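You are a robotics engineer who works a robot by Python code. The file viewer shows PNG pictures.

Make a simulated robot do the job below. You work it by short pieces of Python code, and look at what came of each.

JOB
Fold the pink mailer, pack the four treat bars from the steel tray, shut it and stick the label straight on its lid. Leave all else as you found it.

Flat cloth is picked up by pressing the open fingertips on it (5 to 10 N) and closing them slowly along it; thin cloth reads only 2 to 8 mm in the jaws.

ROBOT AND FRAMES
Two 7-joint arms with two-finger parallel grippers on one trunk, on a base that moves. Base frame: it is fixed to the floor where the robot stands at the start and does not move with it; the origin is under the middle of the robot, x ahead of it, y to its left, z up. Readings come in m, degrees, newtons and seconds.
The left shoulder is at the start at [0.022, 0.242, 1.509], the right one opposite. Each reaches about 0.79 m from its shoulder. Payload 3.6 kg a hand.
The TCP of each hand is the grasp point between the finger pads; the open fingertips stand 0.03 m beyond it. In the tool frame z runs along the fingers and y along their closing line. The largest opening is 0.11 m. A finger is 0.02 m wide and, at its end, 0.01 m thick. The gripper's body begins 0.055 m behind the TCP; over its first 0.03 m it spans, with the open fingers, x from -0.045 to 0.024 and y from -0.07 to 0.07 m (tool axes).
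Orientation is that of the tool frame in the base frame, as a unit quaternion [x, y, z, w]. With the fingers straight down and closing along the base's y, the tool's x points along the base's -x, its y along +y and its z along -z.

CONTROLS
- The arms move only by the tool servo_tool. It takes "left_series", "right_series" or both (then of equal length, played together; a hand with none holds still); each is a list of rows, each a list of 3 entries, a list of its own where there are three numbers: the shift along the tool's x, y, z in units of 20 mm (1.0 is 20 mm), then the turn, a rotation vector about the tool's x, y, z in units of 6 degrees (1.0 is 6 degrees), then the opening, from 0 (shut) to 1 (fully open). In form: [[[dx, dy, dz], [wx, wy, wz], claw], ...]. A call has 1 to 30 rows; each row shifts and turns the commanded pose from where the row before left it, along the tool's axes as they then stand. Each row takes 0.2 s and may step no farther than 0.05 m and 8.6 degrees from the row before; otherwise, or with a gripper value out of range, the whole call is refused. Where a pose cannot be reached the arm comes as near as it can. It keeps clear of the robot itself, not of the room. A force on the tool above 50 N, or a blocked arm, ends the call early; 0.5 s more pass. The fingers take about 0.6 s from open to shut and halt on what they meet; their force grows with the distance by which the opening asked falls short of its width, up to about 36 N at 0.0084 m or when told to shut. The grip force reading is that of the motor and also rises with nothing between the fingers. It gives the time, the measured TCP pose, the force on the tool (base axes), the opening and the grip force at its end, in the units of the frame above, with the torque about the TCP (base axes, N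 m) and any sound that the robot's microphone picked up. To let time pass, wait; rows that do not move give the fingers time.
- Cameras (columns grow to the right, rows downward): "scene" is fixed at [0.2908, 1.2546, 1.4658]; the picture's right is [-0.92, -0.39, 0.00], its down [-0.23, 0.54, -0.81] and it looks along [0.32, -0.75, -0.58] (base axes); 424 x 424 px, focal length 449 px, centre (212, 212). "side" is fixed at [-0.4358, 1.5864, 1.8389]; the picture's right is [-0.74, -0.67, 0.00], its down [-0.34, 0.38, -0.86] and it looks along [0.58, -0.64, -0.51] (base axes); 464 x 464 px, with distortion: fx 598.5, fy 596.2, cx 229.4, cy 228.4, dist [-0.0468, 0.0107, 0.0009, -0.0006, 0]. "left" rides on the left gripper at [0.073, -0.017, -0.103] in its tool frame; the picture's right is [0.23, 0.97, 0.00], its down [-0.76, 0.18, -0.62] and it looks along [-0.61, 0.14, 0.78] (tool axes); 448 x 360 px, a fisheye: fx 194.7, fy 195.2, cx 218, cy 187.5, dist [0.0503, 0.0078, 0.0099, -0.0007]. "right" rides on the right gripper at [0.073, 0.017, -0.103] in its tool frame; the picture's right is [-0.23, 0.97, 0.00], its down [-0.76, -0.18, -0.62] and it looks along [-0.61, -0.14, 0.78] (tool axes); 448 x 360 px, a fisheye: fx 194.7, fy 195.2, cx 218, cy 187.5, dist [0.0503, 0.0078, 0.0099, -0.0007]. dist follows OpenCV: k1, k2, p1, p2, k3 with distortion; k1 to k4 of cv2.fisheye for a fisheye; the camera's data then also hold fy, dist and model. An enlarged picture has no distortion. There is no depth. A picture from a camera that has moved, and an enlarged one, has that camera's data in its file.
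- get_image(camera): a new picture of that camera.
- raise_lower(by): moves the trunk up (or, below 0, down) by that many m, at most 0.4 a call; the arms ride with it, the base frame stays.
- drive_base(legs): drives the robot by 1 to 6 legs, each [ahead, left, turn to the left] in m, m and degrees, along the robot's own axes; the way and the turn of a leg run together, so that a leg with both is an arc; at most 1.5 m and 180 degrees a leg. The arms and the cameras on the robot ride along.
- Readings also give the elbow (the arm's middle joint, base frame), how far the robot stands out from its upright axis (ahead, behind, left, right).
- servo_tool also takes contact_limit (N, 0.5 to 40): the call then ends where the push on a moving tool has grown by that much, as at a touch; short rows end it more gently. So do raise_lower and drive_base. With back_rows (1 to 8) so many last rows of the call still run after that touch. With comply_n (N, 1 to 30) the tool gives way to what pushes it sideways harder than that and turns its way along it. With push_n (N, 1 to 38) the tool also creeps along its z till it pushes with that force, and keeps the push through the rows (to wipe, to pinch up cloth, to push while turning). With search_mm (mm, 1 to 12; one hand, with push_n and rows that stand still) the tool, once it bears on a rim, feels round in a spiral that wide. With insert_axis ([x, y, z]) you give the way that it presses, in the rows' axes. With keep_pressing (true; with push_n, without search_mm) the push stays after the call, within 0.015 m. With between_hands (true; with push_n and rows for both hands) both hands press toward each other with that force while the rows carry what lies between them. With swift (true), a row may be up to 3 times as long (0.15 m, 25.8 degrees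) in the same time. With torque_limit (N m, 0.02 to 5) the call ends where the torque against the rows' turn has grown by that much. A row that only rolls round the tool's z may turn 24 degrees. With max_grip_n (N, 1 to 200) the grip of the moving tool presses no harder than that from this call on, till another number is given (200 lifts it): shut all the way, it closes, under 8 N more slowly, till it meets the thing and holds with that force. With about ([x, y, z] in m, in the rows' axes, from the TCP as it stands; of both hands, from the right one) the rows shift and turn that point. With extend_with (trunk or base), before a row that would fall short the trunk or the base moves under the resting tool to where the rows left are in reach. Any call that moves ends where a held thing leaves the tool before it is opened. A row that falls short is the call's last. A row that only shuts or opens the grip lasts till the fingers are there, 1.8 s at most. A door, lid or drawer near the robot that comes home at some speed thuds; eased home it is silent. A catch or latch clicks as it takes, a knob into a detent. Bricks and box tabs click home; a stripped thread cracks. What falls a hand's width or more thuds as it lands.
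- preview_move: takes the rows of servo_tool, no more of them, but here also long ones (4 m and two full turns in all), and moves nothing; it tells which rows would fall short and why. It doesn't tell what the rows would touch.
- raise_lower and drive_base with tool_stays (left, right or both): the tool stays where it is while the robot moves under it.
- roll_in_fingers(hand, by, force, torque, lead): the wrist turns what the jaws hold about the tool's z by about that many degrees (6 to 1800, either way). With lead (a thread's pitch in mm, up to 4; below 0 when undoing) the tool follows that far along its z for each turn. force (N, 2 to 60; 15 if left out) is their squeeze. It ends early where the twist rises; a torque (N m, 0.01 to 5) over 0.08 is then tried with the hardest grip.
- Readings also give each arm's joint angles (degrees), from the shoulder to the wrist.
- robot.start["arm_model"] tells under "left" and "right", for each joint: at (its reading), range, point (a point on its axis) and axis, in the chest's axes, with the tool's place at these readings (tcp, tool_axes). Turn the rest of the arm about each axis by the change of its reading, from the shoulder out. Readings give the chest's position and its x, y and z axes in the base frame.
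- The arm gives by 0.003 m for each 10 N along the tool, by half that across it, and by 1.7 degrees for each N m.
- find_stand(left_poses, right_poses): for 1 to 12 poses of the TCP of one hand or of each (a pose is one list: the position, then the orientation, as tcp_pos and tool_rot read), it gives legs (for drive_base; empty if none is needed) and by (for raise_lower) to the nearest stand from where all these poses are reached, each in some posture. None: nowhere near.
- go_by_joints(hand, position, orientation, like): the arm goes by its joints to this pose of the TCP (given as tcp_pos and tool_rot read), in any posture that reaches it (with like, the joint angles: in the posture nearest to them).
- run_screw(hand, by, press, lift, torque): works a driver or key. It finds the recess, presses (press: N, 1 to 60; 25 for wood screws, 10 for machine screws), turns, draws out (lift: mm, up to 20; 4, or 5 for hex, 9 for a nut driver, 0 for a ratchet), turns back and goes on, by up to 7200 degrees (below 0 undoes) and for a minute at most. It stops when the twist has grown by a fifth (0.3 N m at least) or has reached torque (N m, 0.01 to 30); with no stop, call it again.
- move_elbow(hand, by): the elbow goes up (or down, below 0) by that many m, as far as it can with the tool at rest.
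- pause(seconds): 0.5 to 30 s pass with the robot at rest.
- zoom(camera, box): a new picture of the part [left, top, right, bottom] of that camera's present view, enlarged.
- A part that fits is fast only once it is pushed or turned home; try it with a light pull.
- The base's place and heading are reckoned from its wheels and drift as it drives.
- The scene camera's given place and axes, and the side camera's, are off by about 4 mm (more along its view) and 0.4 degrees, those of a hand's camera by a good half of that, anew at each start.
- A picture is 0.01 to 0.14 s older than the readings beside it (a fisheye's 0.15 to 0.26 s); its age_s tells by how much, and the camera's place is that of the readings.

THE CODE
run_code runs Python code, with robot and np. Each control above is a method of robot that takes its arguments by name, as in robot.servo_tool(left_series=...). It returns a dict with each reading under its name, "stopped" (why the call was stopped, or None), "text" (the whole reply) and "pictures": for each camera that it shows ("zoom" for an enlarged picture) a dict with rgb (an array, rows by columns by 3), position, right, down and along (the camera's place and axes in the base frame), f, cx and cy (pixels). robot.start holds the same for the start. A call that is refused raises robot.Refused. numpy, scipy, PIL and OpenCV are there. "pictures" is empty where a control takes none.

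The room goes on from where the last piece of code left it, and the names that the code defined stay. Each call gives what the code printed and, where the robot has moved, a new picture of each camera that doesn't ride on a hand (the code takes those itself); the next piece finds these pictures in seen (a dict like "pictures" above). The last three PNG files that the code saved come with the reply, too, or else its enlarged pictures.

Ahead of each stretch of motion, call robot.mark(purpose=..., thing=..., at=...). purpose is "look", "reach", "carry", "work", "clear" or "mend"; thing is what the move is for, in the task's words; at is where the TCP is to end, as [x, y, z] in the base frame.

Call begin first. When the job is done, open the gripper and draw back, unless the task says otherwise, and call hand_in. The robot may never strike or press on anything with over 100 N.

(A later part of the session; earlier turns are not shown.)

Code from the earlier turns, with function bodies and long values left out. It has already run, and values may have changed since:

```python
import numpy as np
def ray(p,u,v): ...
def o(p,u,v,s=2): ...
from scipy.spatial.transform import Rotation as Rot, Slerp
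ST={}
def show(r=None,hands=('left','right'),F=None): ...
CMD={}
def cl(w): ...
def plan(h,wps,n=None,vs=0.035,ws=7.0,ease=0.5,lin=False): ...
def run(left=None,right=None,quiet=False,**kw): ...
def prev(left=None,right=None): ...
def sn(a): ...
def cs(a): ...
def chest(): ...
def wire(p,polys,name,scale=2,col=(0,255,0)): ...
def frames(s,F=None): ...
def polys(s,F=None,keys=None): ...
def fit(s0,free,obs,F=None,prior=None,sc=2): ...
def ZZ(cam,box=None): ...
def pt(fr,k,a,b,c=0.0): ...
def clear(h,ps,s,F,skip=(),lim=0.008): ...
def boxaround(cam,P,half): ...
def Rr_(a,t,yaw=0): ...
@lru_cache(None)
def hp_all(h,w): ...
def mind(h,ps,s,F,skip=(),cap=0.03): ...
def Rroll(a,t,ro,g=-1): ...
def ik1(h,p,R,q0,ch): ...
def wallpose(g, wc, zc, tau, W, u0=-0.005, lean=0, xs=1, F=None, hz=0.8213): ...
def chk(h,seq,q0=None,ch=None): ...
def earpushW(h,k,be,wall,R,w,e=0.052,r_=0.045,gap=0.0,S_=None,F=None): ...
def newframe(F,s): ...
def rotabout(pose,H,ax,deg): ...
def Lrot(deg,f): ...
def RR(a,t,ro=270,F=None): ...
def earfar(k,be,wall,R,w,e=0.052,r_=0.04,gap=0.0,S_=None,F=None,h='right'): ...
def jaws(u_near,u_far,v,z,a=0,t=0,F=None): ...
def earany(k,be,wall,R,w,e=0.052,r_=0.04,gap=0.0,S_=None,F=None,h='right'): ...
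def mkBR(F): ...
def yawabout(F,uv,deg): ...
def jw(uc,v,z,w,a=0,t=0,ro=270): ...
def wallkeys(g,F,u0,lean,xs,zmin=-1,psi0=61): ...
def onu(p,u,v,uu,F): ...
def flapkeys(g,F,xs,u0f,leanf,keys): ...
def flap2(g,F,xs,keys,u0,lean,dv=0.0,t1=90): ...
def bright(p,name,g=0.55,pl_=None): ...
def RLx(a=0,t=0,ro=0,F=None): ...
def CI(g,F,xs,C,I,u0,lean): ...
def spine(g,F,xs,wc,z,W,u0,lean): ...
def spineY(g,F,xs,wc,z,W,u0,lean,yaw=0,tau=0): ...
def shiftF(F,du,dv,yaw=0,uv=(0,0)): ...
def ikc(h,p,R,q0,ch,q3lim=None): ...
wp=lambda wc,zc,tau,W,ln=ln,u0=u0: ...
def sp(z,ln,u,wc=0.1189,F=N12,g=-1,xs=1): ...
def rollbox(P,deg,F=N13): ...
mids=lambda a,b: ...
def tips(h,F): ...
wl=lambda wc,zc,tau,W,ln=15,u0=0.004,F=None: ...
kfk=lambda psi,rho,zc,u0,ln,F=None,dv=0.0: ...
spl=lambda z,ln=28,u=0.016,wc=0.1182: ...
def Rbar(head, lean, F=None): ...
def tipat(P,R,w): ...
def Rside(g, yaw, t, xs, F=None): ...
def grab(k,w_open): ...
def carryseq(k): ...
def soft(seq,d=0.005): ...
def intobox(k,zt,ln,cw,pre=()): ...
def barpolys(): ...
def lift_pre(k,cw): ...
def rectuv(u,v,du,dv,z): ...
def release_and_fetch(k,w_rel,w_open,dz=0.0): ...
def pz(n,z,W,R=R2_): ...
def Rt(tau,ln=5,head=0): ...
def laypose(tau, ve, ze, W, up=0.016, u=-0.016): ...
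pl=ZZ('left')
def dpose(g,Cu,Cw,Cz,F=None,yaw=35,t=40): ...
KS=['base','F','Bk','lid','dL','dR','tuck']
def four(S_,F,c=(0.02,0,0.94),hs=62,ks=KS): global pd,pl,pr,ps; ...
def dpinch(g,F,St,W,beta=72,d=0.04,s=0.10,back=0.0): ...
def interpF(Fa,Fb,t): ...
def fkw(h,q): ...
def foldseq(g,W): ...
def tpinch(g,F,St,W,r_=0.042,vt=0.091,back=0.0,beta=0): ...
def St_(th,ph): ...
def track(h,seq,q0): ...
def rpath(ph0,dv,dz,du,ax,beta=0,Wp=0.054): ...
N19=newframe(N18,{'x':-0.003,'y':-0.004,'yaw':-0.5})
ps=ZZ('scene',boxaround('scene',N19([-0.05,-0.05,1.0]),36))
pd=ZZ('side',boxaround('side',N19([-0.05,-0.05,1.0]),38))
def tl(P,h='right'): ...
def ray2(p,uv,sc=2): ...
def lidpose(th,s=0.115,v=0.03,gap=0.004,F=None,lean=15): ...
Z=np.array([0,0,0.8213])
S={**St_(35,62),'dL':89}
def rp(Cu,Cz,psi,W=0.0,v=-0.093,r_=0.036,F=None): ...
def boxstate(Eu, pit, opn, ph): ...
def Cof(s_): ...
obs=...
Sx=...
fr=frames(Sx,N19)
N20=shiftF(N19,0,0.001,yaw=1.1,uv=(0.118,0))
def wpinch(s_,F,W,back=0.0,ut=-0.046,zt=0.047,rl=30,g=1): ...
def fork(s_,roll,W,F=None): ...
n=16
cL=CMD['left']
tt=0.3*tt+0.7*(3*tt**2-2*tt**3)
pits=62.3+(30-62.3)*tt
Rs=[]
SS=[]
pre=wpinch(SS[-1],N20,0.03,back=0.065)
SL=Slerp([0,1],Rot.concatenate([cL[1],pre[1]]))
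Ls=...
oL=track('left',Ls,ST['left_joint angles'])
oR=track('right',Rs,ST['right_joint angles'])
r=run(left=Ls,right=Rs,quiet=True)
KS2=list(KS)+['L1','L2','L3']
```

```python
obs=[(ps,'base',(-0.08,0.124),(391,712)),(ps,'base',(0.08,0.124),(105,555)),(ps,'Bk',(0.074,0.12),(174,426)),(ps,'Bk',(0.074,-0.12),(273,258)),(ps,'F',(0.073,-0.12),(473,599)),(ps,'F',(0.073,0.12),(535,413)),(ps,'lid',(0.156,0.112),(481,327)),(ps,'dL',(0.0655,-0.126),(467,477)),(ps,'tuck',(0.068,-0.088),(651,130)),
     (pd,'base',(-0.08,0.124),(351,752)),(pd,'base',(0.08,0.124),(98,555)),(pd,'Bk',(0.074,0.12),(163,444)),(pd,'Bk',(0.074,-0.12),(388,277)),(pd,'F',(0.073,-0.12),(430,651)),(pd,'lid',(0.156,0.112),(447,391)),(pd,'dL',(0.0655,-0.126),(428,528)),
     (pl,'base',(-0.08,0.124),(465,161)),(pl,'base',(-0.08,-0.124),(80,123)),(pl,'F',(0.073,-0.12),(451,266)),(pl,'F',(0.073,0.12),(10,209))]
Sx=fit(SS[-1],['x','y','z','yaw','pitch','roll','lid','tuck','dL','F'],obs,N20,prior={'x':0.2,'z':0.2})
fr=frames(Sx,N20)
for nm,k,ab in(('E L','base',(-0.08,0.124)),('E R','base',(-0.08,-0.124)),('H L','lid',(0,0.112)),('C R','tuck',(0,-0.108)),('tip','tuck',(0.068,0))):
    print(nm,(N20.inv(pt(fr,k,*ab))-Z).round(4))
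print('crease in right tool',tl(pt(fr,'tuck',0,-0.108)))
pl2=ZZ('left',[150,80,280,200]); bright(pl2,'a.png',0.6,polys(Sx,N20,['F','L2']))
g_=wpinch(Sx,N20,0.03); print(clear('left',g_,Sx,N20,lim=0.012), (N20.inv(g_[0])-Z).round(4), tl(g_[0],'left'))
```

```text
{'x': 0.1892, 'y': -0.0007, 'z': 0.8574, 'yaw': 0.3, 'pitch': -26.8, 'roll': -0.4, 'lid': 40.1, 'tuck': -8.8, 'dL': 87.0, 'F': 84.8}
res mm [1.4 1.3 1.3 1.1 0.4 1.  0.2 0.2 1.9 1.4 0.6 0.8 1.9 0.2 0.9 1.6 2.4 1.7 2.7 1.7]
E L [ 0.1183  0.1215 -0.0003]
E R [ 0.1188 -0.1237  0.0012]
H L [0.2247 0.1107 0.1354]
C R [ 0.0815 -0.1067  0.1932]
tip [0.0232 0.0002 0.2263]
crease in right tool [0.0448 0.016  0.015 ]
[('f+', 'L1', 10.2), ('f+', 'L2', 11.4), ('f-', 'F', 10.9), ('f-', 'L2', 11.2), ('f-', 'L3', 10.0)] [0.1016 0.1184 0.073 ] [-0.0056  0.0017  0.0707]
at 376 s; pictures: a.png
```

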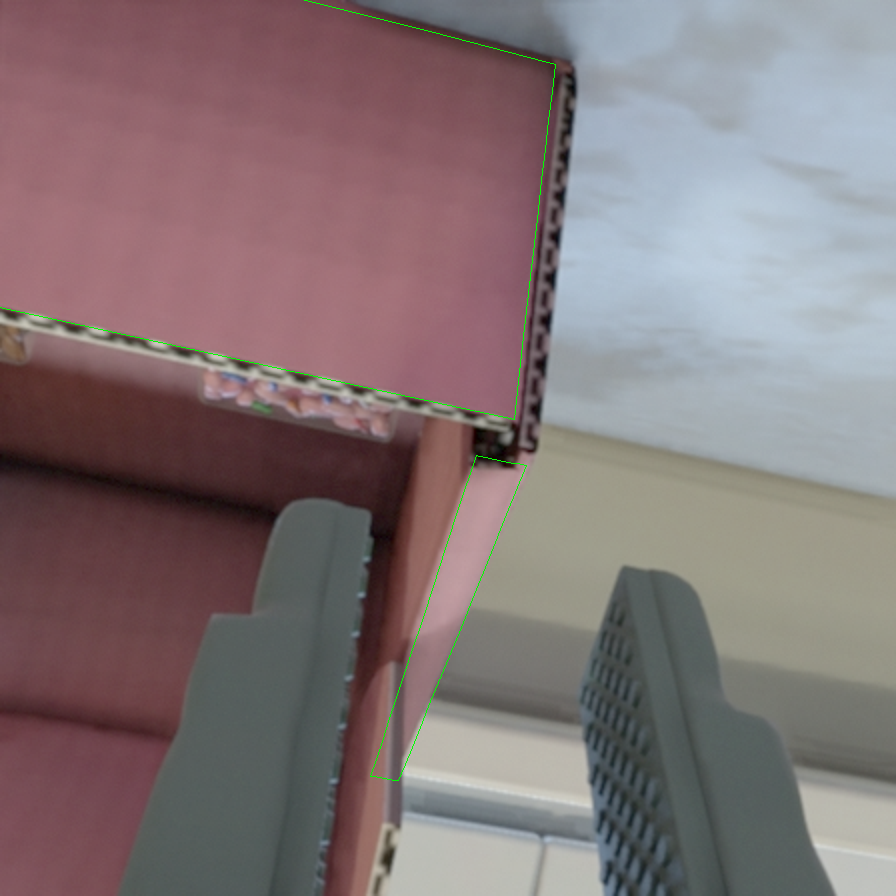

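```python
Tb=frames(Sx,N20)['base']
def onbox(p,u,v,zb,T):
    o_,d=ray(*o(p,u,v)); o2=(o_-T[:3,3])@T[:3,:3]; d2=d@T[:3,:3]; return (o2+d2*(zb-o2[2])/d2[2]).round(4)
print('sprinkles back corners',onbox(pl2,200,400,0.0217,Tb),onbox(pl2,392,441,0.0217,Tb))
def bs(uE,pit,lift=0.0):
    # pit>0: on the front edge at uE; pit<0: on the back edge, which is at uE+0.158
    if pit>=0: x,z=uE+0.0791*cs(pit),0.0791*sn(pit)
    else: x,z=uE+0.1582-0.0791*cs(pit),-0.0791*sn(pit)
    return {**Sx,'x':x,'y':-0.0007,'z':0.8213+z+lift,'pitch':-pit,'roll':0,'yaw':0.3}
cL=CMD['left']; cR=CMD['right']
g0=wpinch(bs(0.1185,26.8),N20,0.03); gs=[g0[0],g0[1],0.0]
Lin=plan('left',[g0],vs=0.018)+[gs]
CMD['left']=gs
path=[(0.112,24,0.003),(0.075,13,0.003),(0.03,2,0.003),(0.0,-7,0.002),(-0.035,-22,0.001),(-0.05,-36,0.0)]
Lt=plan('left',[wpinch(bs(*k),N20,0) for k in path],vs=0.02,ws=4.0,ease=0.7); CMD['left']=cL
oL=track('left',Lin+Lt,ST['left_joint angles']); print(len(Lin),len(Lt),[(x[0].round(0).tolist(),round(x[1],3)) for x in oL[::4]+[oL[-1]]])
prev(left=Lin+Lt)
```

```text
sprinkles back corners [-0.      0.0637  0.0217] [0.0001 0.1048 0.0217]
7 20 [([89.0, 23.0, -118.0, 103.0, 35.0, -87.0, 139.0], np.float64(0.0)), ([88.0, 19.0, -119.0, 89.0, 35.0, -74.0, 132.0], np.float64(0.0)), ([90.0, 18.0, -119.0, 88.0, 39.0, -70.0, 128.0], np.float64(0.0)), ([94.0, 19.0, -119.0, 92.0, 56.0, -68.0, 119.0], np.float64(0.0)), ([98.0, 21.0, -118.0, 95.0, 79.0, -69.0, 107.0], np.float64(0.0)), ([101.0, 20.0, -113.0, 87.0, 108.0, -77.0, 91.0], np.float64(0.0)), ([100.0, 16.0, -109.0, 72.0, 128.0, -90.0, 80.0], np.float64(0.0)), ([100.0, 14.0, -109.0, 66.0, 133.0, -94.0, 78.0], np.float64(0.0))]
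preview left 27 every row is in reach
at 376 s; pictures: scene, side
```

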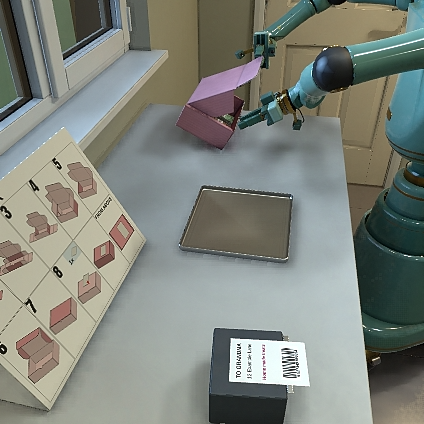

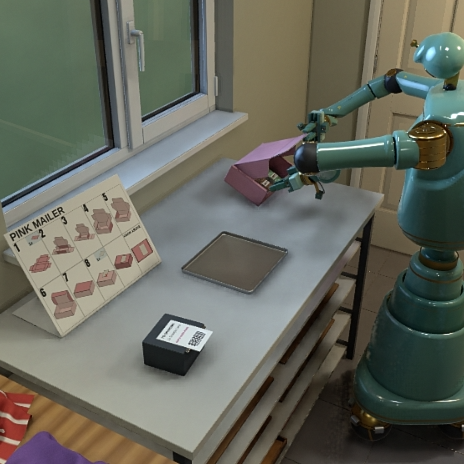

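```python
robot.mark(purpose='mend',thing='grip the side wall of the pink mailer',at=[float(x) for x in gs[0]])
r=run(left=Lin,quiet=True); show(F=N20); print(r.get('heard'))
if not r['stopped'] and 0.005<ST['left_gripper_width']<0.014:
    cR=CMD['right']; out=[cR[0]+N19.R@np.array([-0.005,-0.05,0.0]),cR[1],cl(0.056)]
    Rs=[[cR[0],cR[1],cl(0.04)]]; CMD['right']=Rs[0]; Rs+=plan('right',[out],vs=0.02); CMD['right']=cR
    r=run(right=Rs,quiet=True); show(F=N20); print(r.get('heard'))
four(Sx,N20,c=(0.12,0,0.92),ks=KS2)
```

```text
t 377.9 stopped: None
  left tcp(box) [0.097  0.1162 0.8936] F [-0.6606  0.2522  0.1   ] T [-0.0651 -0.016  -0.05  ] w 0.0089 gf 36.7 
     q [87.6, 18.2, -119.2, 87.7, 34.8, -71.9, 130.8] elbow [0.4419, 0.2586, 1.1549]
  right tcp(box) [ 0.0386 -0.1209  1.0347] F [0.7399 0.5501 0.3   ] T [ 0.0164  0.027  -0.02  ] w 0.0209 gf 0.3 
     q [96.2, 37.8, -127.9, 68.4, -125.4, -81.0, 170.4] elbow [0.5657, -0.4597, 1.1953]
None
t 379.6 stopped: None
  left tcp(box) [0.0971 0.1162 0.8938] F [-1.7776  0.3003 -0.8   ] T [-0.149   0.1568 -0.1   ] w 0.0089 gf 36.2 
     q [88.0, 18.4, -119.1, 88.2, 35.3, -72.0, 130.6] elbow [0.4387, 0.2592, 1.1558]
  right tcp(box) [ 0.0342 -0.1698  1.0362] F [ 0.5722 -0.6423  0.1   ] T [0.   0.   0.05] w 0.0559 gf 0.1 
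     q [99.9, 40.0, -136.4, 66.3, -118.2, -90.8, 172.5] elbow [0.5606, -0.4724, 1.2083]
None
at 380 s; pictures: scene, side, lr.png, a.png, b.png
```

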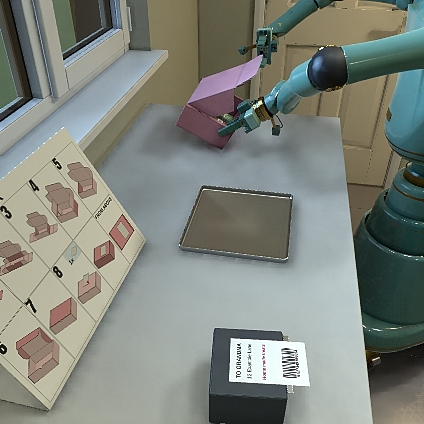

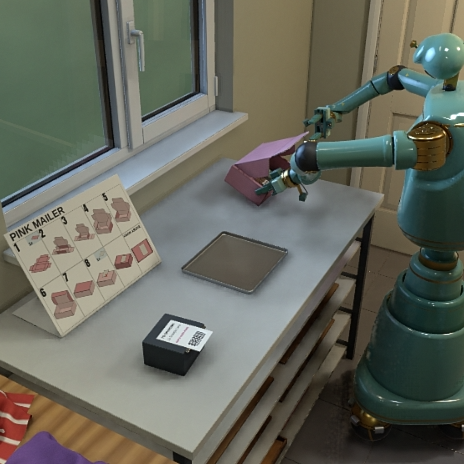

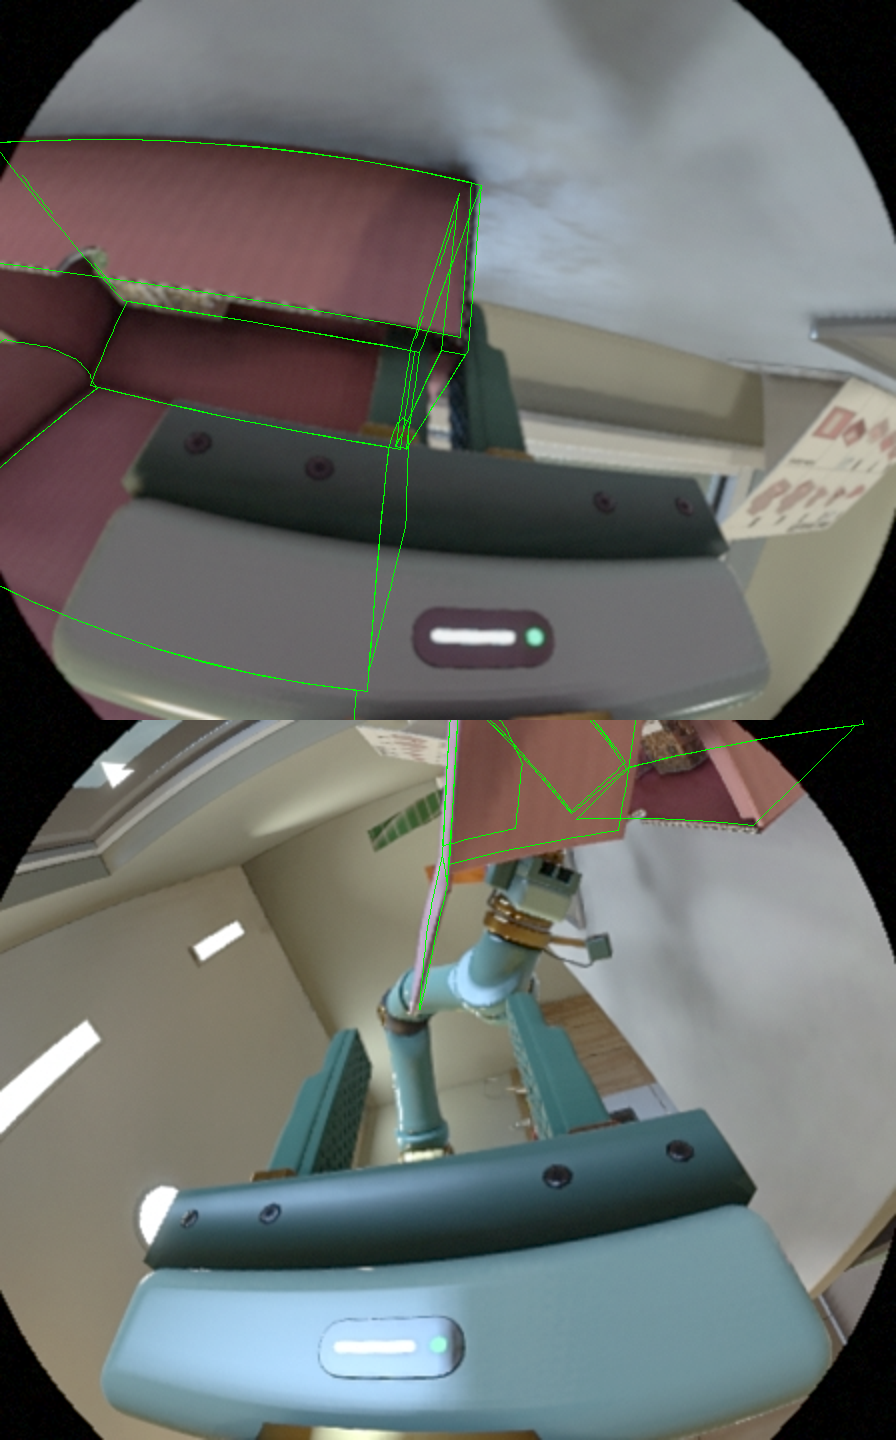

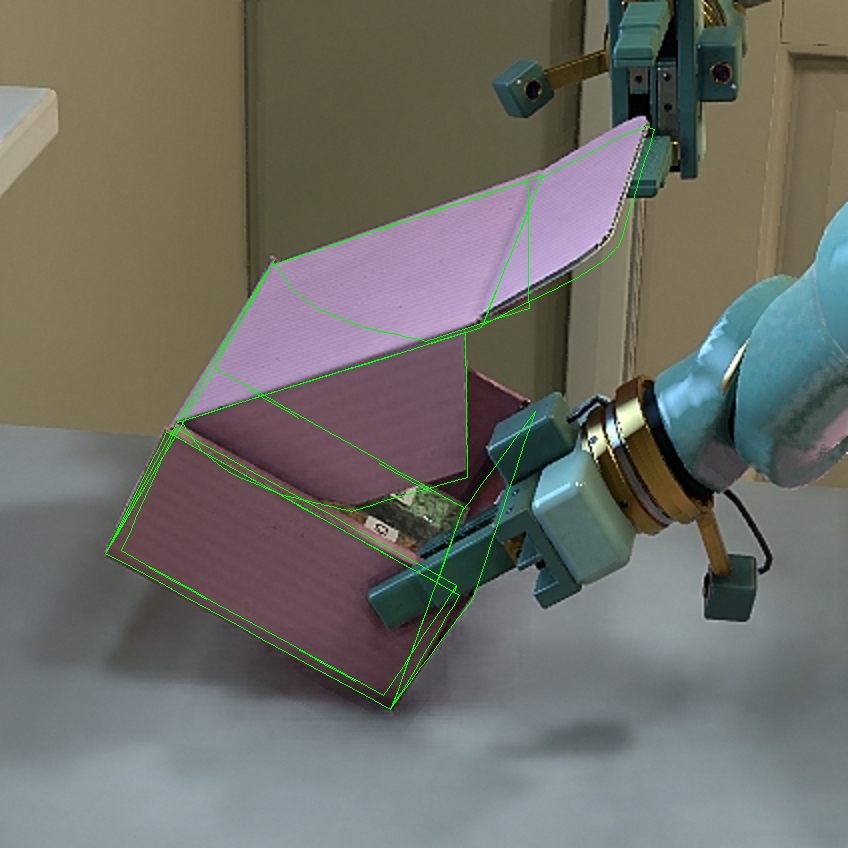

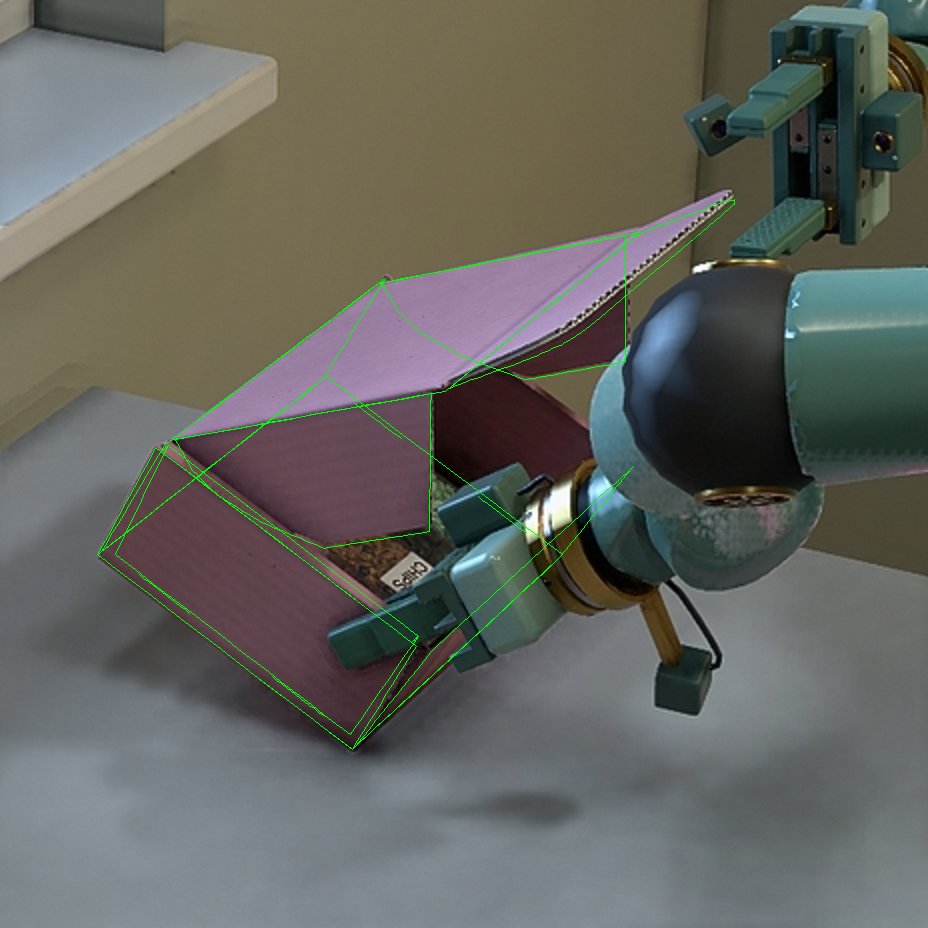

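```python
def bs(uE,pit,lift=0.0,roll=0.0):
    if pit>=0: x,z=uE+0.0791*cs(pit),0.0791*sn(pit)
    else: x,z=uE+0.1582-0.0791*cs(pit),-0.0791*sn(pit)
    return {**Sx,'x':x,'y':-0.0007,'z':0.8213+z+lift+0.1226*sn(roll)*cs(pit),'pitch':-pit,'roll':roll,'yaw':0.3}
path=[(0.114,24.5,0.003,0.3),(0.075,13,0.003,0.6),(0.03,2,0.003,0.8),(0.0,-7,0.003,1.2),(-0.035,-22,0.002,2),(-0.05,-36,0.001,2.5)]
Lt=plan('left',[wpinch(bs(*k),N20,0) for k in path],vs=0.02,ws=4.0,ease=0.7); Lt+=[Lt[-1]]*2
robot.mark(purpose='mend',thing='tip the pink mailer backward so the treat bars slide off the front wall',at=[float(x) for x in Lt[-1][0]])
r=run(left=Lt,quiet=True); show(F=N20,hands=('left',)); print(r.get('heard'))
four(bs(*path[-1]),N20,c=(0.06,0,0.93),ks=KS2)
```

```text
t 385.2 stopped: None
  left tcp(box) [0.0386 0.1136 0.9695] F [-0.342   1.2054  0.2   ] T [-0.2952 -0.0356 -0.03  ] w 0.0088 gf 36.2 
     q [100.7, 11.8, -109.8, 64.4, 134.7, -96.2, 77.4] elbow [0.4627, 0.2267, 1.2303]
None
at 385 s; pictures: scene, side, lr.png, a.png, b.png
```

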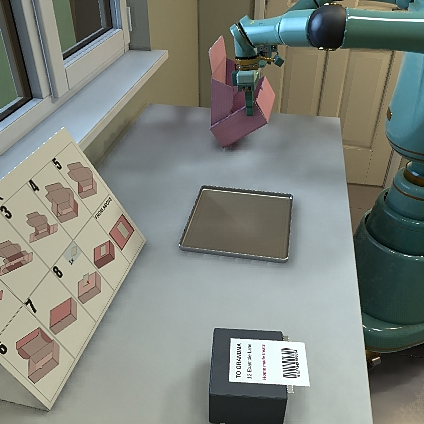

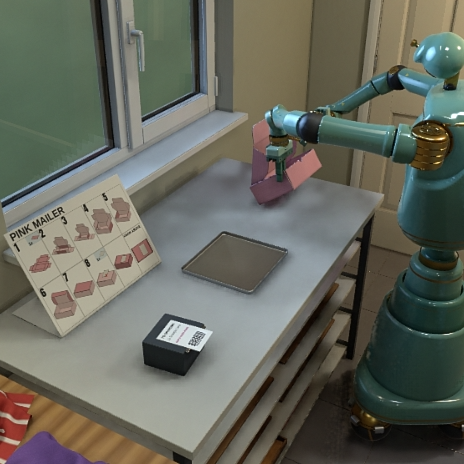

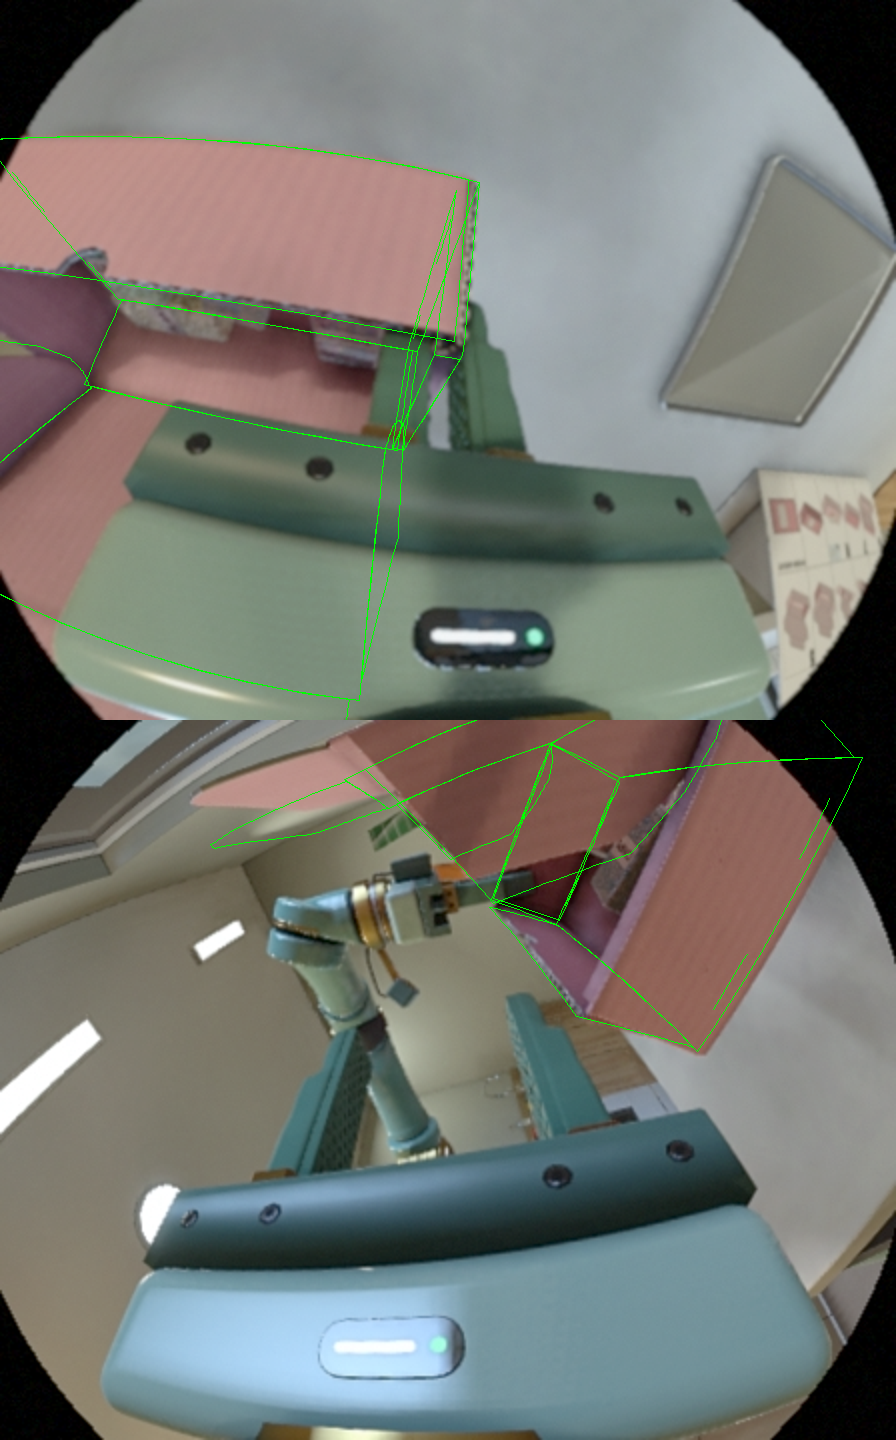

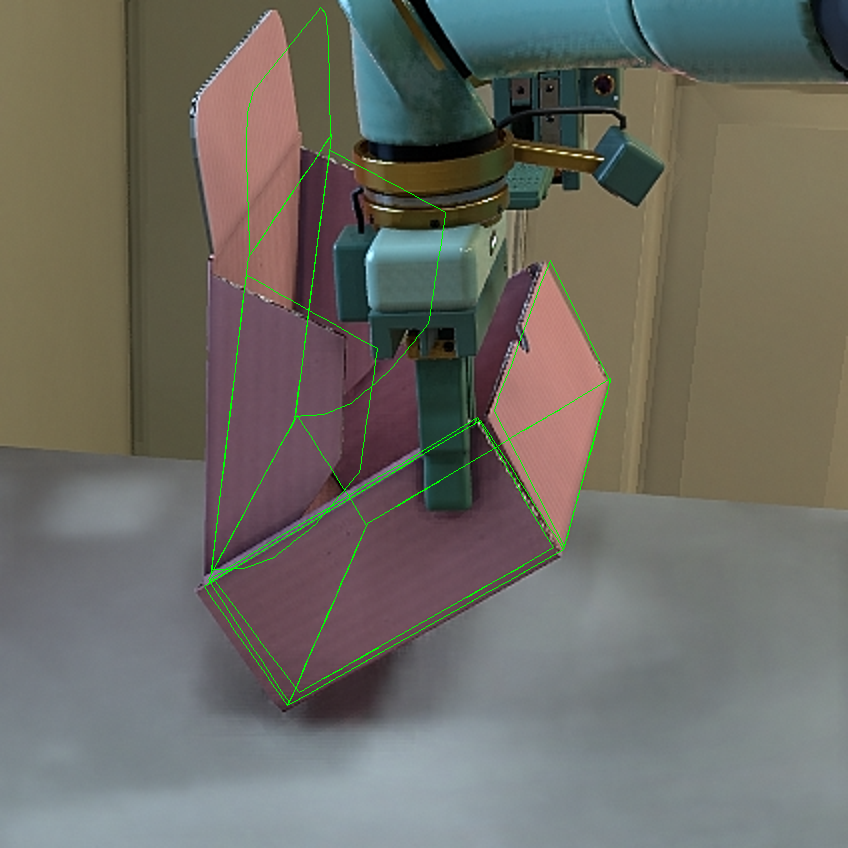

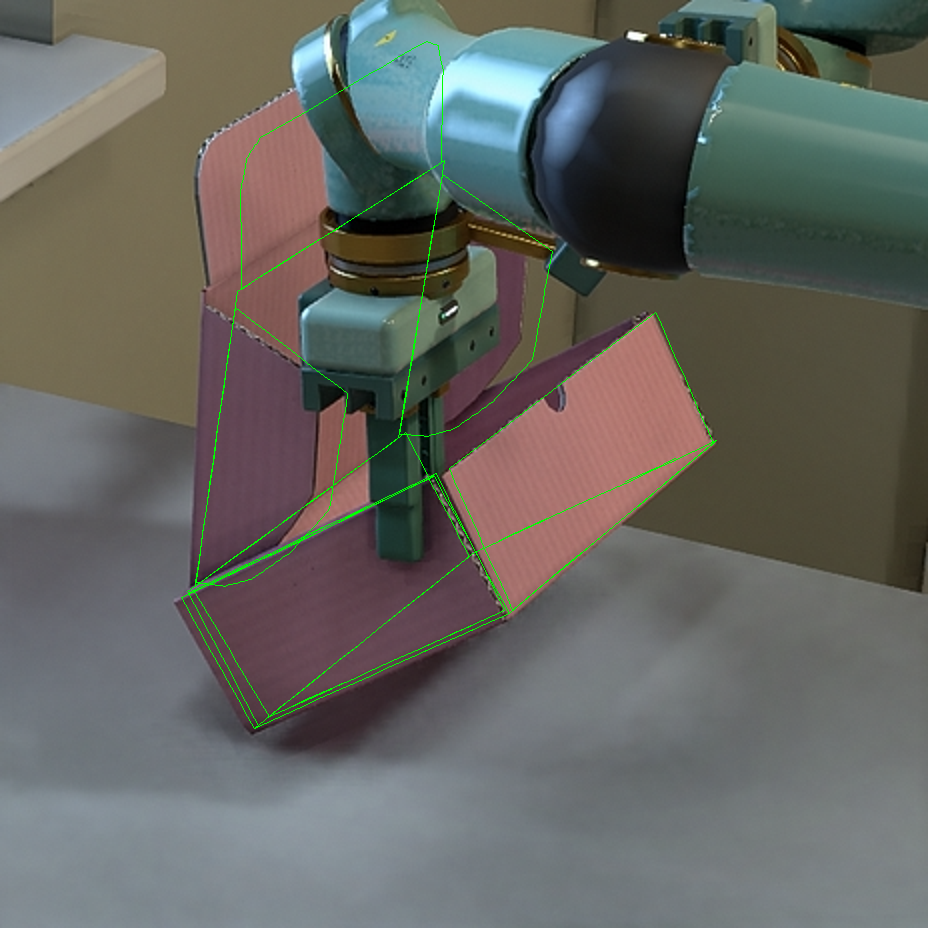

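```python
Sy={**bs(*path[-1]),'lid':34,'tuck':-13}; Tb=frames(Sy,N20)['base']
pl2=ZZ('left',[40,110,220,250]); pr2=ZZ('right',[240,10,400,170])
bright(pl2,'a.png',0.6,polys(Sy,N20,['base'])); bright(pr2,'b.png',0.6,polys(Sy,N20,['base']))
```

```text
at 385 s; pictures: a.png, b.png
```

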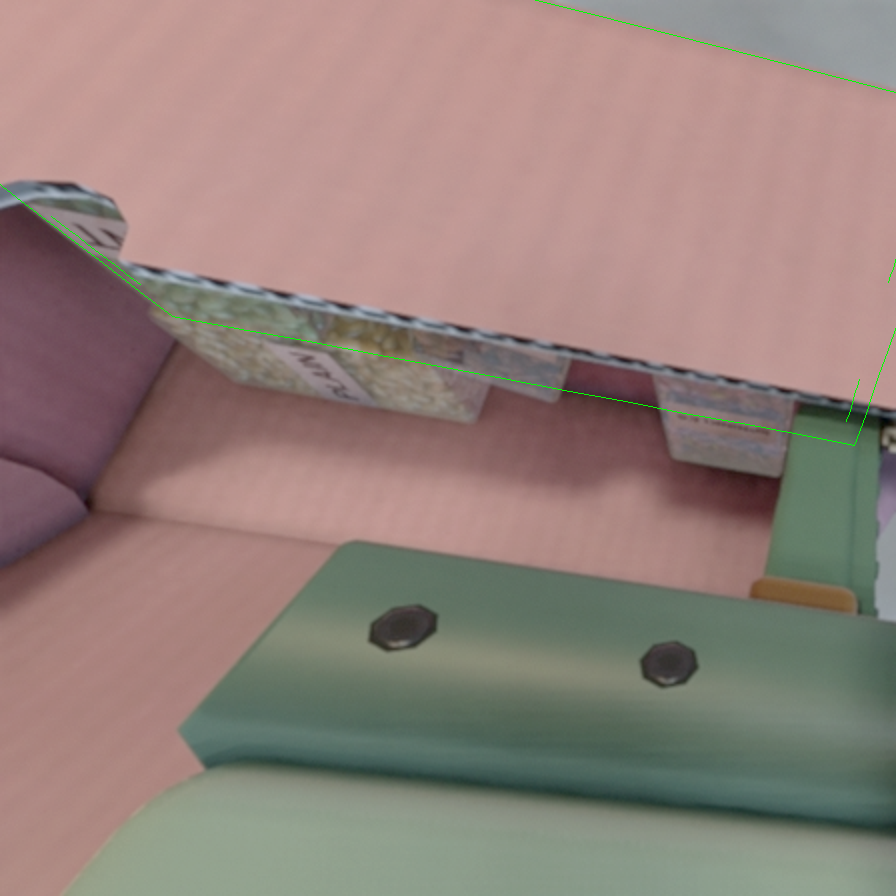

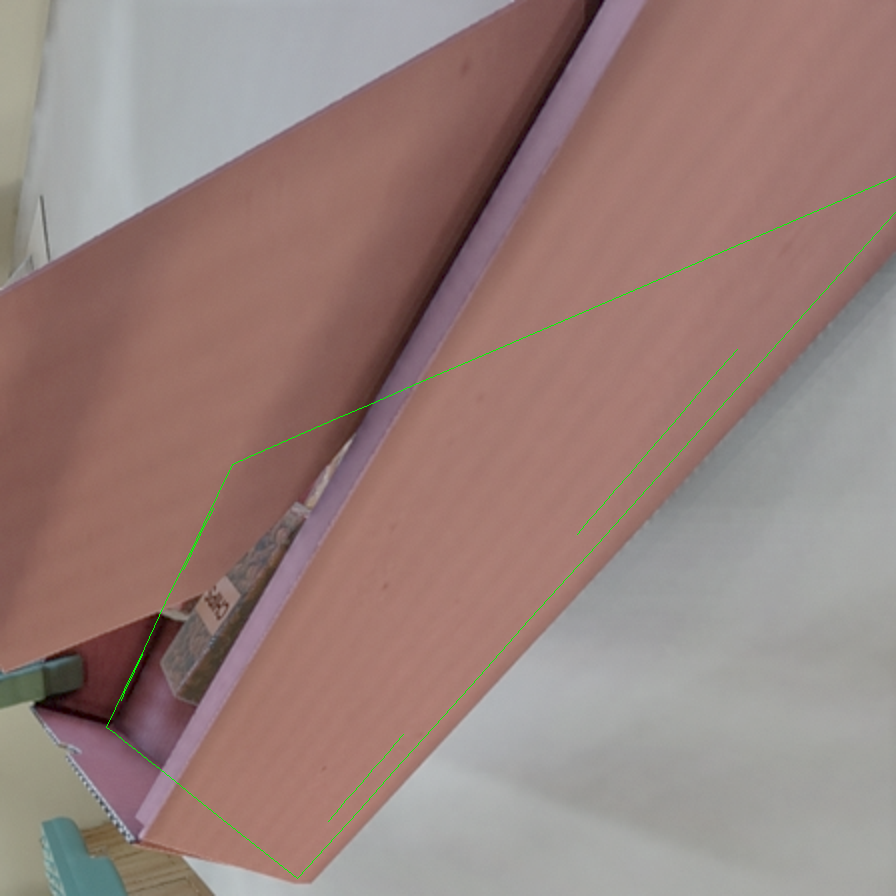

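```python
N21=newframe(N20,bs(-0.05,0)); S={**S,'F':85,'dL':88,'dR':88,'lid':35,'tuck':-13}
def Rpress(tilt,lean,F): return Rot.from_rotvec(F.R[:,0]*np.radians(-tilt))*Rbar(0,lean,F)
def press(th,s=0.085,v=0.05,gap=0.0,F=None,tilt=40,lean=8):
    F=F or N21; T=frames(St_(th,0),F)['lid']; P=T[:3,3]+s*T[:3,0]+v*F.R[:,1]-(0.0012+gap)*T[:3,2]
    R=Rpress(tilt,lean,F); rad=0.002
    cs_=R.apply([[a_*(0.01-rad),b_*(0.01-rad),0.03-rad] for a_ in(1,-1) for b_ in(1,-1)]); k=np.argmax(cs_@T[:3,2])
    return [P-cs_[k]-rad*T[:3,2],R,0.0]
print(Rpress(40,8,N21).as_matrix()[:,2]@N21.R)
cL=CMD['left']; cR=CMD['right']
dn=[wpinch(bs(-0.05,-18,0.001,1.0),N20,0),wpinch(bs(-0.05,0,0.0,0),N20,0)]
Ld=plan('left',dn,vs=0.02,ws=5.0,ease=0.9)
e=Ld[-1]; op=[e[0],e[1],cl(0.026)]; CMD['left']=op
a=[e[0]-e[1].apply([0,0,0.042]),e[1],cl(0.026)]; p58=press(58,gap=0.006); SL=Slerp([0,1],Rot.concatenate([e[1],p58[1]]))
w1=tipat(N21(Z+[-0.06,0.155,0.105]),SL(0.35),0.012); w2=tipat(N21(Z+[0.01,0.16,0.14]),SL(0.8),0.0); w3=press(58,v=0.125,gap=0.012)
Lm=plan('left',[a,w1,w2,w3,p58],vs=0.03); CMD['left']=Lm[-1]
Lp=plan('left',[press(t) for t in(52,44,36,29)],vs=0.008,ease=0.7); CMD['left']=cL
oL=track('left',Ld+[op]+Lm+Lp,ST['left_joint angles']); print(len(Ld),len(Lm),len(Lp))
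for i,l in enumerate([op]+Lm):
    print(i,(N21.inv(l[0]+l[1].apply([0,0,0.03]))-Z).round(3),[mind('left',l,St_(t,-13),N21) for t in(46,56)],oL[len(Ld)+i][0].round(0),round(oL[len(Ld)+i][1],3))
for t in(56,52,44,36,29,20,10,0):
    print(t,clear('left',press(t),St_(t,-13 if t>25 else 95),N21,lim=0.02))
print(oL[-1]); prev(left=Ld+[op]+Lm+Lp)
```

```text
[ 0.1392 -0.6365 -0.7586]
11 14 9
0 [-0.046  0.119  0.047] [(0.008018499999999967, 'L3'), (0.008018499999999967, 'L3')] [  96.   24. -119.  110.   67.  -79.  127.] 0.0
1 [-0.056  0.118  0.062] [(0.007059995806284287, 'L1'), (0.007059995806284287, 'L1')] [  98.   24. -119.  114.   69.  -81.  129.] 0.0
2 [-0.066  0.119  0.078] [(0.008313947300279878, 'L1'), (0.008313947300279878, 'L1')] [ 100.   25. -119.  117.   71.  -83.  131.] 0.0
3 [-0.067  0.121  0.089] [(0.01321345897806853, 'dL'), (0.014231882951963377, 'L2')] [ 101.   28. -117.  119.   72.  -80.  128.] 0.0
4 [-0.064  0.137  0.096] [(0.008190415815183144, 'dL'), (0.02225831161549372, 'L2')] [ 101.   35. -116.  120.   72.  -72.  118.] 0.0
5 [-0.06   0.154  0.104] [(0.02564000290197194, 'dL'), (0.029805990549348797, 'dL')] [ 101.   43. -114.  119.   76.  -63.  107.] 0.0
6 [-0.047  0.162  0.116] [(0.03, None), (0.03, None)] [ 101.   47. -112.  115.   84.  -55.   93.] 0.0
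7 [-0.019  0.165  0.128] [(0.03, None), (0.03, None)] [  99.   47. -107.  106.   99.  -52.   75.] 0.0
8 [0.009 0.16  0.14 ] [(0.03, None), (0.03, None)] [  95.   46. -100.   95.  115.  -54.   60.] 0.0
9 [0.035 0.145 0.15 ] [(0.03, None), (0.024861961857139066, 'dL')] [ 92.  41. -96.  86. 124. -57.  54.] 0.0
10 [0.052 0.122 0.157] [(0.03, None), (0.020338799609837525, 'lid')] [ 91.  36. -93.  77. 131. -60.  50.] 0.0
11 [0.055 0.103 0.158] [(0.03, None), (0.015840878858096864, 'lid')] [ 90.  33. -93.  76. 131. -60.  50.] 0.0
12 [0.054 0.082 0.157] [(0.029282495487010757, 'lid'), (0.015081775217160684, 'lid')] [ 91.  31. -93.  75. 129. -58.  52.] 0.0
13 [0.052 0.061 0.156] [(0.026576295148781043, 'lid'), (0.012234695284949287, 'lid')] [ 91.  28. -94.  75. 128. -56.  54.] 0.0
14 [0.048 0.043 0.155] [(0.017167220462528974, 'tuck'), (0.0038202631057914515, 'tuck')] [ 91.  26. -95.  75. 126. -55.  56.] 0.0
56 [('f+', 'lid', 0.0), ('f+', 'dL', 19.9), ('f-', 'lid', 2.5), ('body', 'lid', 8.3), ('body', 'tuck', 12.9), ('body', 'dL', 9.0), ('cam', 'tuck', 4.9)]
52 [('f+', 'lid', 0.0), ('f-', 'lid', 2.8), ('body', 'lid', 11.9), ('body', 'tuck', 17.0), ('body', 'dL', 12.3), ('cam', 'tuck', 0.0)]
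44 [('f+', 'lid', 0.0), ('f-', 'lid', 3.3), ('body', 'lid', 18.3), ('body', 'dL', 18.7), ('cam', 'tuck', 4.3)]
36 [('f+', 'lid', 0.0), ('f-', 'lid', 3.8), ('cam', 'tuck', 11.5)]
29 [('f+', 'lid', 0.0), ('f-', 'lid', 4.2), ('cam', 'tuck', 19.6)]
20 [('f+', 'lid', 0.0), ('f-', 'lid', 4.6)]
10 [('f+', 'lid', 0.0), ('f-', 'lid', 5.1)]
0 [('f+', 'lid', 0.0), ('f-', 'lid', 5.4)]
(array([ 89.4204,  30.0002, -98.4716,  84.9802, 118.0736, -47.2711,  60.0612]), np.float64(1.15966306378548e-06), np.float64(45.92644221298251))
preview left 35 every row is in reach
at 385 s; pictures: scene, side
```

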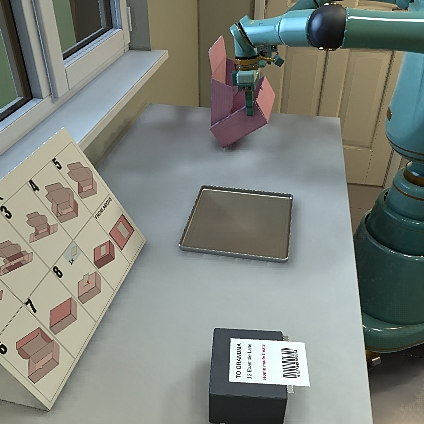

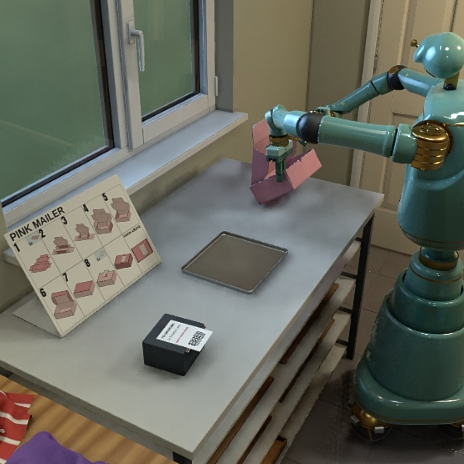

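```python
import itertools
def Rpress(tilt,lean,F,rz=0): return Rot.from_rotvec(F.R[:,0]*np.radians(-tilt))*Rbar(0,lean,F)*Rot.from_euler('z',rz,degrees=True)
PP=dict(tilt=40,lean=8,rz=0)
def press(th,s=0.085,v=0.05,gap=0.0,F=None,**kw):
    k_={**PP,**kw}; F=F or N21; T=frames(St_(th,0),F)['lid']; P=T[:3,3]+s*T[:3,0]+v*F.R[:,1]-(0.0012+gap)*T[:3,2]
    R=Rpress(k_['tilt'],k_['lean'],F,k_['rz']); rad=0.002
    cs_=R.apply([[a_*(0.01-rad),b_*(0.01-rad),0.03-rad] for a_ in(1,-1) for b_ in(1,-1)]); k=np.argmax(cs_@T[:3,2])
    return [P-cs_[k]-rad*T[:3,2],R,0.0]
res=[]
for tilt,lean,rz,v in itertools.product((40,48,55),(8,0,-8),(-15,0,15),(0.04,0.055)):
    m=0.03*1000
    for t in(56,48,38):
        c_=[x for x in clear('left',press(t,v=v,tilt=tilt,lean=lean,rz=rz),St_(t,-13),N21,lim=0.03) if x[0] not in('f+','f-')]
        if c_: m=min(m,min(x[2] for x in c_))
    q,rs,mg=ik1('left',*press(56,v=v,tilt=tilt,lean=lean,rz=rz)[:2],[91,26,-95,75,126,-55,56],chest())
    res.append((m,tilt,lean,rz,v,round(rs,3),q.round(0).tolist()))
for x in sorted(res,reverse=True)[:22]: print(x)
```

```text
(29.0, 48, -8, 15, 0.055, np.float64(0.0), [83.0, 20.0, -82.0, 54.0, 148.0, -81.0, 28.0])
(28.4, 55, -8, 15, 0.055, np.float64(0.0), [79.0, 21.0, -77.0, 53.0, 151.0, -82.0, 22.0])
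(28.3, 55, -8, 0, 0.055, np.float64(0.0), [80.0, 20.0, -80.0, 52.0, 153.0, -81.0, 36.0])
(26.7, 55, -8, -15, 0.055, np.float64(0.0), [81.0, 20.0, -82.0, 50.0, 156.0, -81.0, 49.0])
(23.8, 48, -8, 0, 0.055, np.float64(0.0), [84.0, 19.0, -84.0, 53.0, 150.0, -81.0, 41.0])
(22.1, 55, -8, 15, 0.04, np.float64(0.0), [79.0, 19.0, -78.0, 52.0, 150.0, -81.0, 23.0])
(21.8, 48, -8, -15, 0.055, np.float64(0.0), [85.0, 19.0, -87.0, 52.0, 152.0, -80.0, 55.0])
(20.2, 48, 0, 15, 0.055, np.float64(0.0), [83.0, 26.0, -84.0, 68.0, 138.0, -66.0, 30.0])
(19.7, 55, 0, 0, 0.055, np.float64(0.0), [79.0, 27.0, -81.0, 66.0, 144.0, -65.0, 37.0])
(19.4, 40, -8, 15, 0.055, np.float64(0.0), [87.0, 18.0, -87.0, 54.0, 145.0, -83.0, 34.0])
(18.8, 55, 0, -15, 0.055, np.float64(0.0), [80.0, 27.0, -84.0, 65.0, 147.0, -64.0, 50.0])
(18.8, 55, -8, 0, 0.04, np.float64(0.0), [80.0, 18.0, -80.0, 51.0, 153.0, -80.0, 36.0])
(18.4, 55, 0, 15, 0.055, np.float64(0.0), [78.0, 27.0, -79.0, 67.0, 142.0, -66.0, 24.0])
(15.7, 55, -8, -15, 0.04, np.float64(0.0), [81.0, 18.0, -82.0, 50.0, 155.0, -80.0, 50.0])
(15.7, 40, -8, -15, 0.055, np.float64(0.0), [89.0, 17.0, -91.0, 52.0, 149.0, -81.0, 61.0])
(15.5, 40, -8, 0, 0.055, np.float64(0.0), [88.0, 17.0, -89.0, 53.0, 147.0, -82.0, 47.0])
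(15.3, 48, -8, 15, 0.04, np.float64(0.0), [83.0, 18.0, -82.0, 53.0, 147.0, -81.0, 28.0])
(14.7, 48, 0, 0, 0.055, np.float64(0.0), [84.0, 26.0, -87.0, 67.0, 140.0, -65.0, 43.0])
(12.8, 55, 0, 15, 0.04, np.float64(0.0), [78.0, 25.0, -79.0, 66.0, 141.0, -64.0, 24.0])
(12.6, 48, 0, -15, 0.055, np.float64(0.0), [85.0, 26.0, -89.0, 66.0, 143.0, -64.0, 56.0])
(10.9, 48, -8, 0, 0.04, np.float64(0.0), [84.0, 17.0, -84.0, 52.0, 149.0, -80.0, 42.0])
(10.9, 48, -8, -15, 0.04, np.float64(0.0), [85.0, 17.0, -87.0, 51.0, 152.0, -80.0, 55.0])
at 385 s; pictures: none, as the robot has not moved
```

```python
PP=dict(tilt=48,lean=-5,rz=10)
cL=CMD['left']; cR=CMD['right']
CMD['left']=op; p58=press(58,v=0.055,gap=0.005); SL=Slerp([0,1],Rot.concatenate([e[1],p58[1]]))
w1=tipat(N21(Z+[-0.065,0.155,0.10]),SL(0.25),0.012); w2=tipat(N21(Z+[0.01,0.16,0.14]),SL(0.8),0.0); w3=press(58,v=0.125,gap=0.012)
Lm=plan('left',[a,w1,w2,w3,p58],vs=0.03); CMD['left']=Lm[-1]
Lp=plan('left',[press(t,v=0.055) for t in(52,44,36,29)],vs=0.007,ease=0.7); CMD['left']=cL
print([ (round(min(mind('left',l,St_(t,-13),N21)[0] for t in(46,56)),3)) for l in Lm])
preR=tpinch(-1,N21,St_(29,9),0.056,r_=0.040,back=0.05)
Rm=plan('right',[preR],n=len(Lm))
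prev(left=Ld+[op]+Lm+Lp); prev(right=Rm)
robot.mark(purpose='mend',thing='set the pink mailer flat',at=[float(x) for x in e[0]])
r=run(left=Ld,quiet=True); show(F=N21,hands=('left',)); print(r.get('heard'))
ps=ZZ('scene',boxaround('scene',N21([0.02,0,0.94]),68)); pd=ZZ('side',boxaround('side',N21([0.02,0,0.94]),62)); wire(ps,polys(S,N21,KS),'a.png'); wire(pd,polys(S,N21,KS),'b.png')
```

```text
[0.007, 0.008, 0.013, 0.012, 0.025, 0.03, 0.03, 0.03, 0.03, 0.03, 0.026, 0.02, 0.016, 0.014, 0.011, 0.008]
preview left 38 every row is in reach
preview right 16 every row is in reach
t 387.6 stopped: None
  left tcp(box) [-0.0626  0.1178  0.8942] F [2.7831 1.8178 6.1   ] T [-0.0929  0.0421  0.07  ] w 0.0088 gf 36.3 
     q [98.7, 22.2, -123.0, 110.7, 66.8, -75.4, 128.5] elbow [0.4352, 0.2816, 1.2138]
None
at 388 s; pictures: scene, side, a.png, b.png
```

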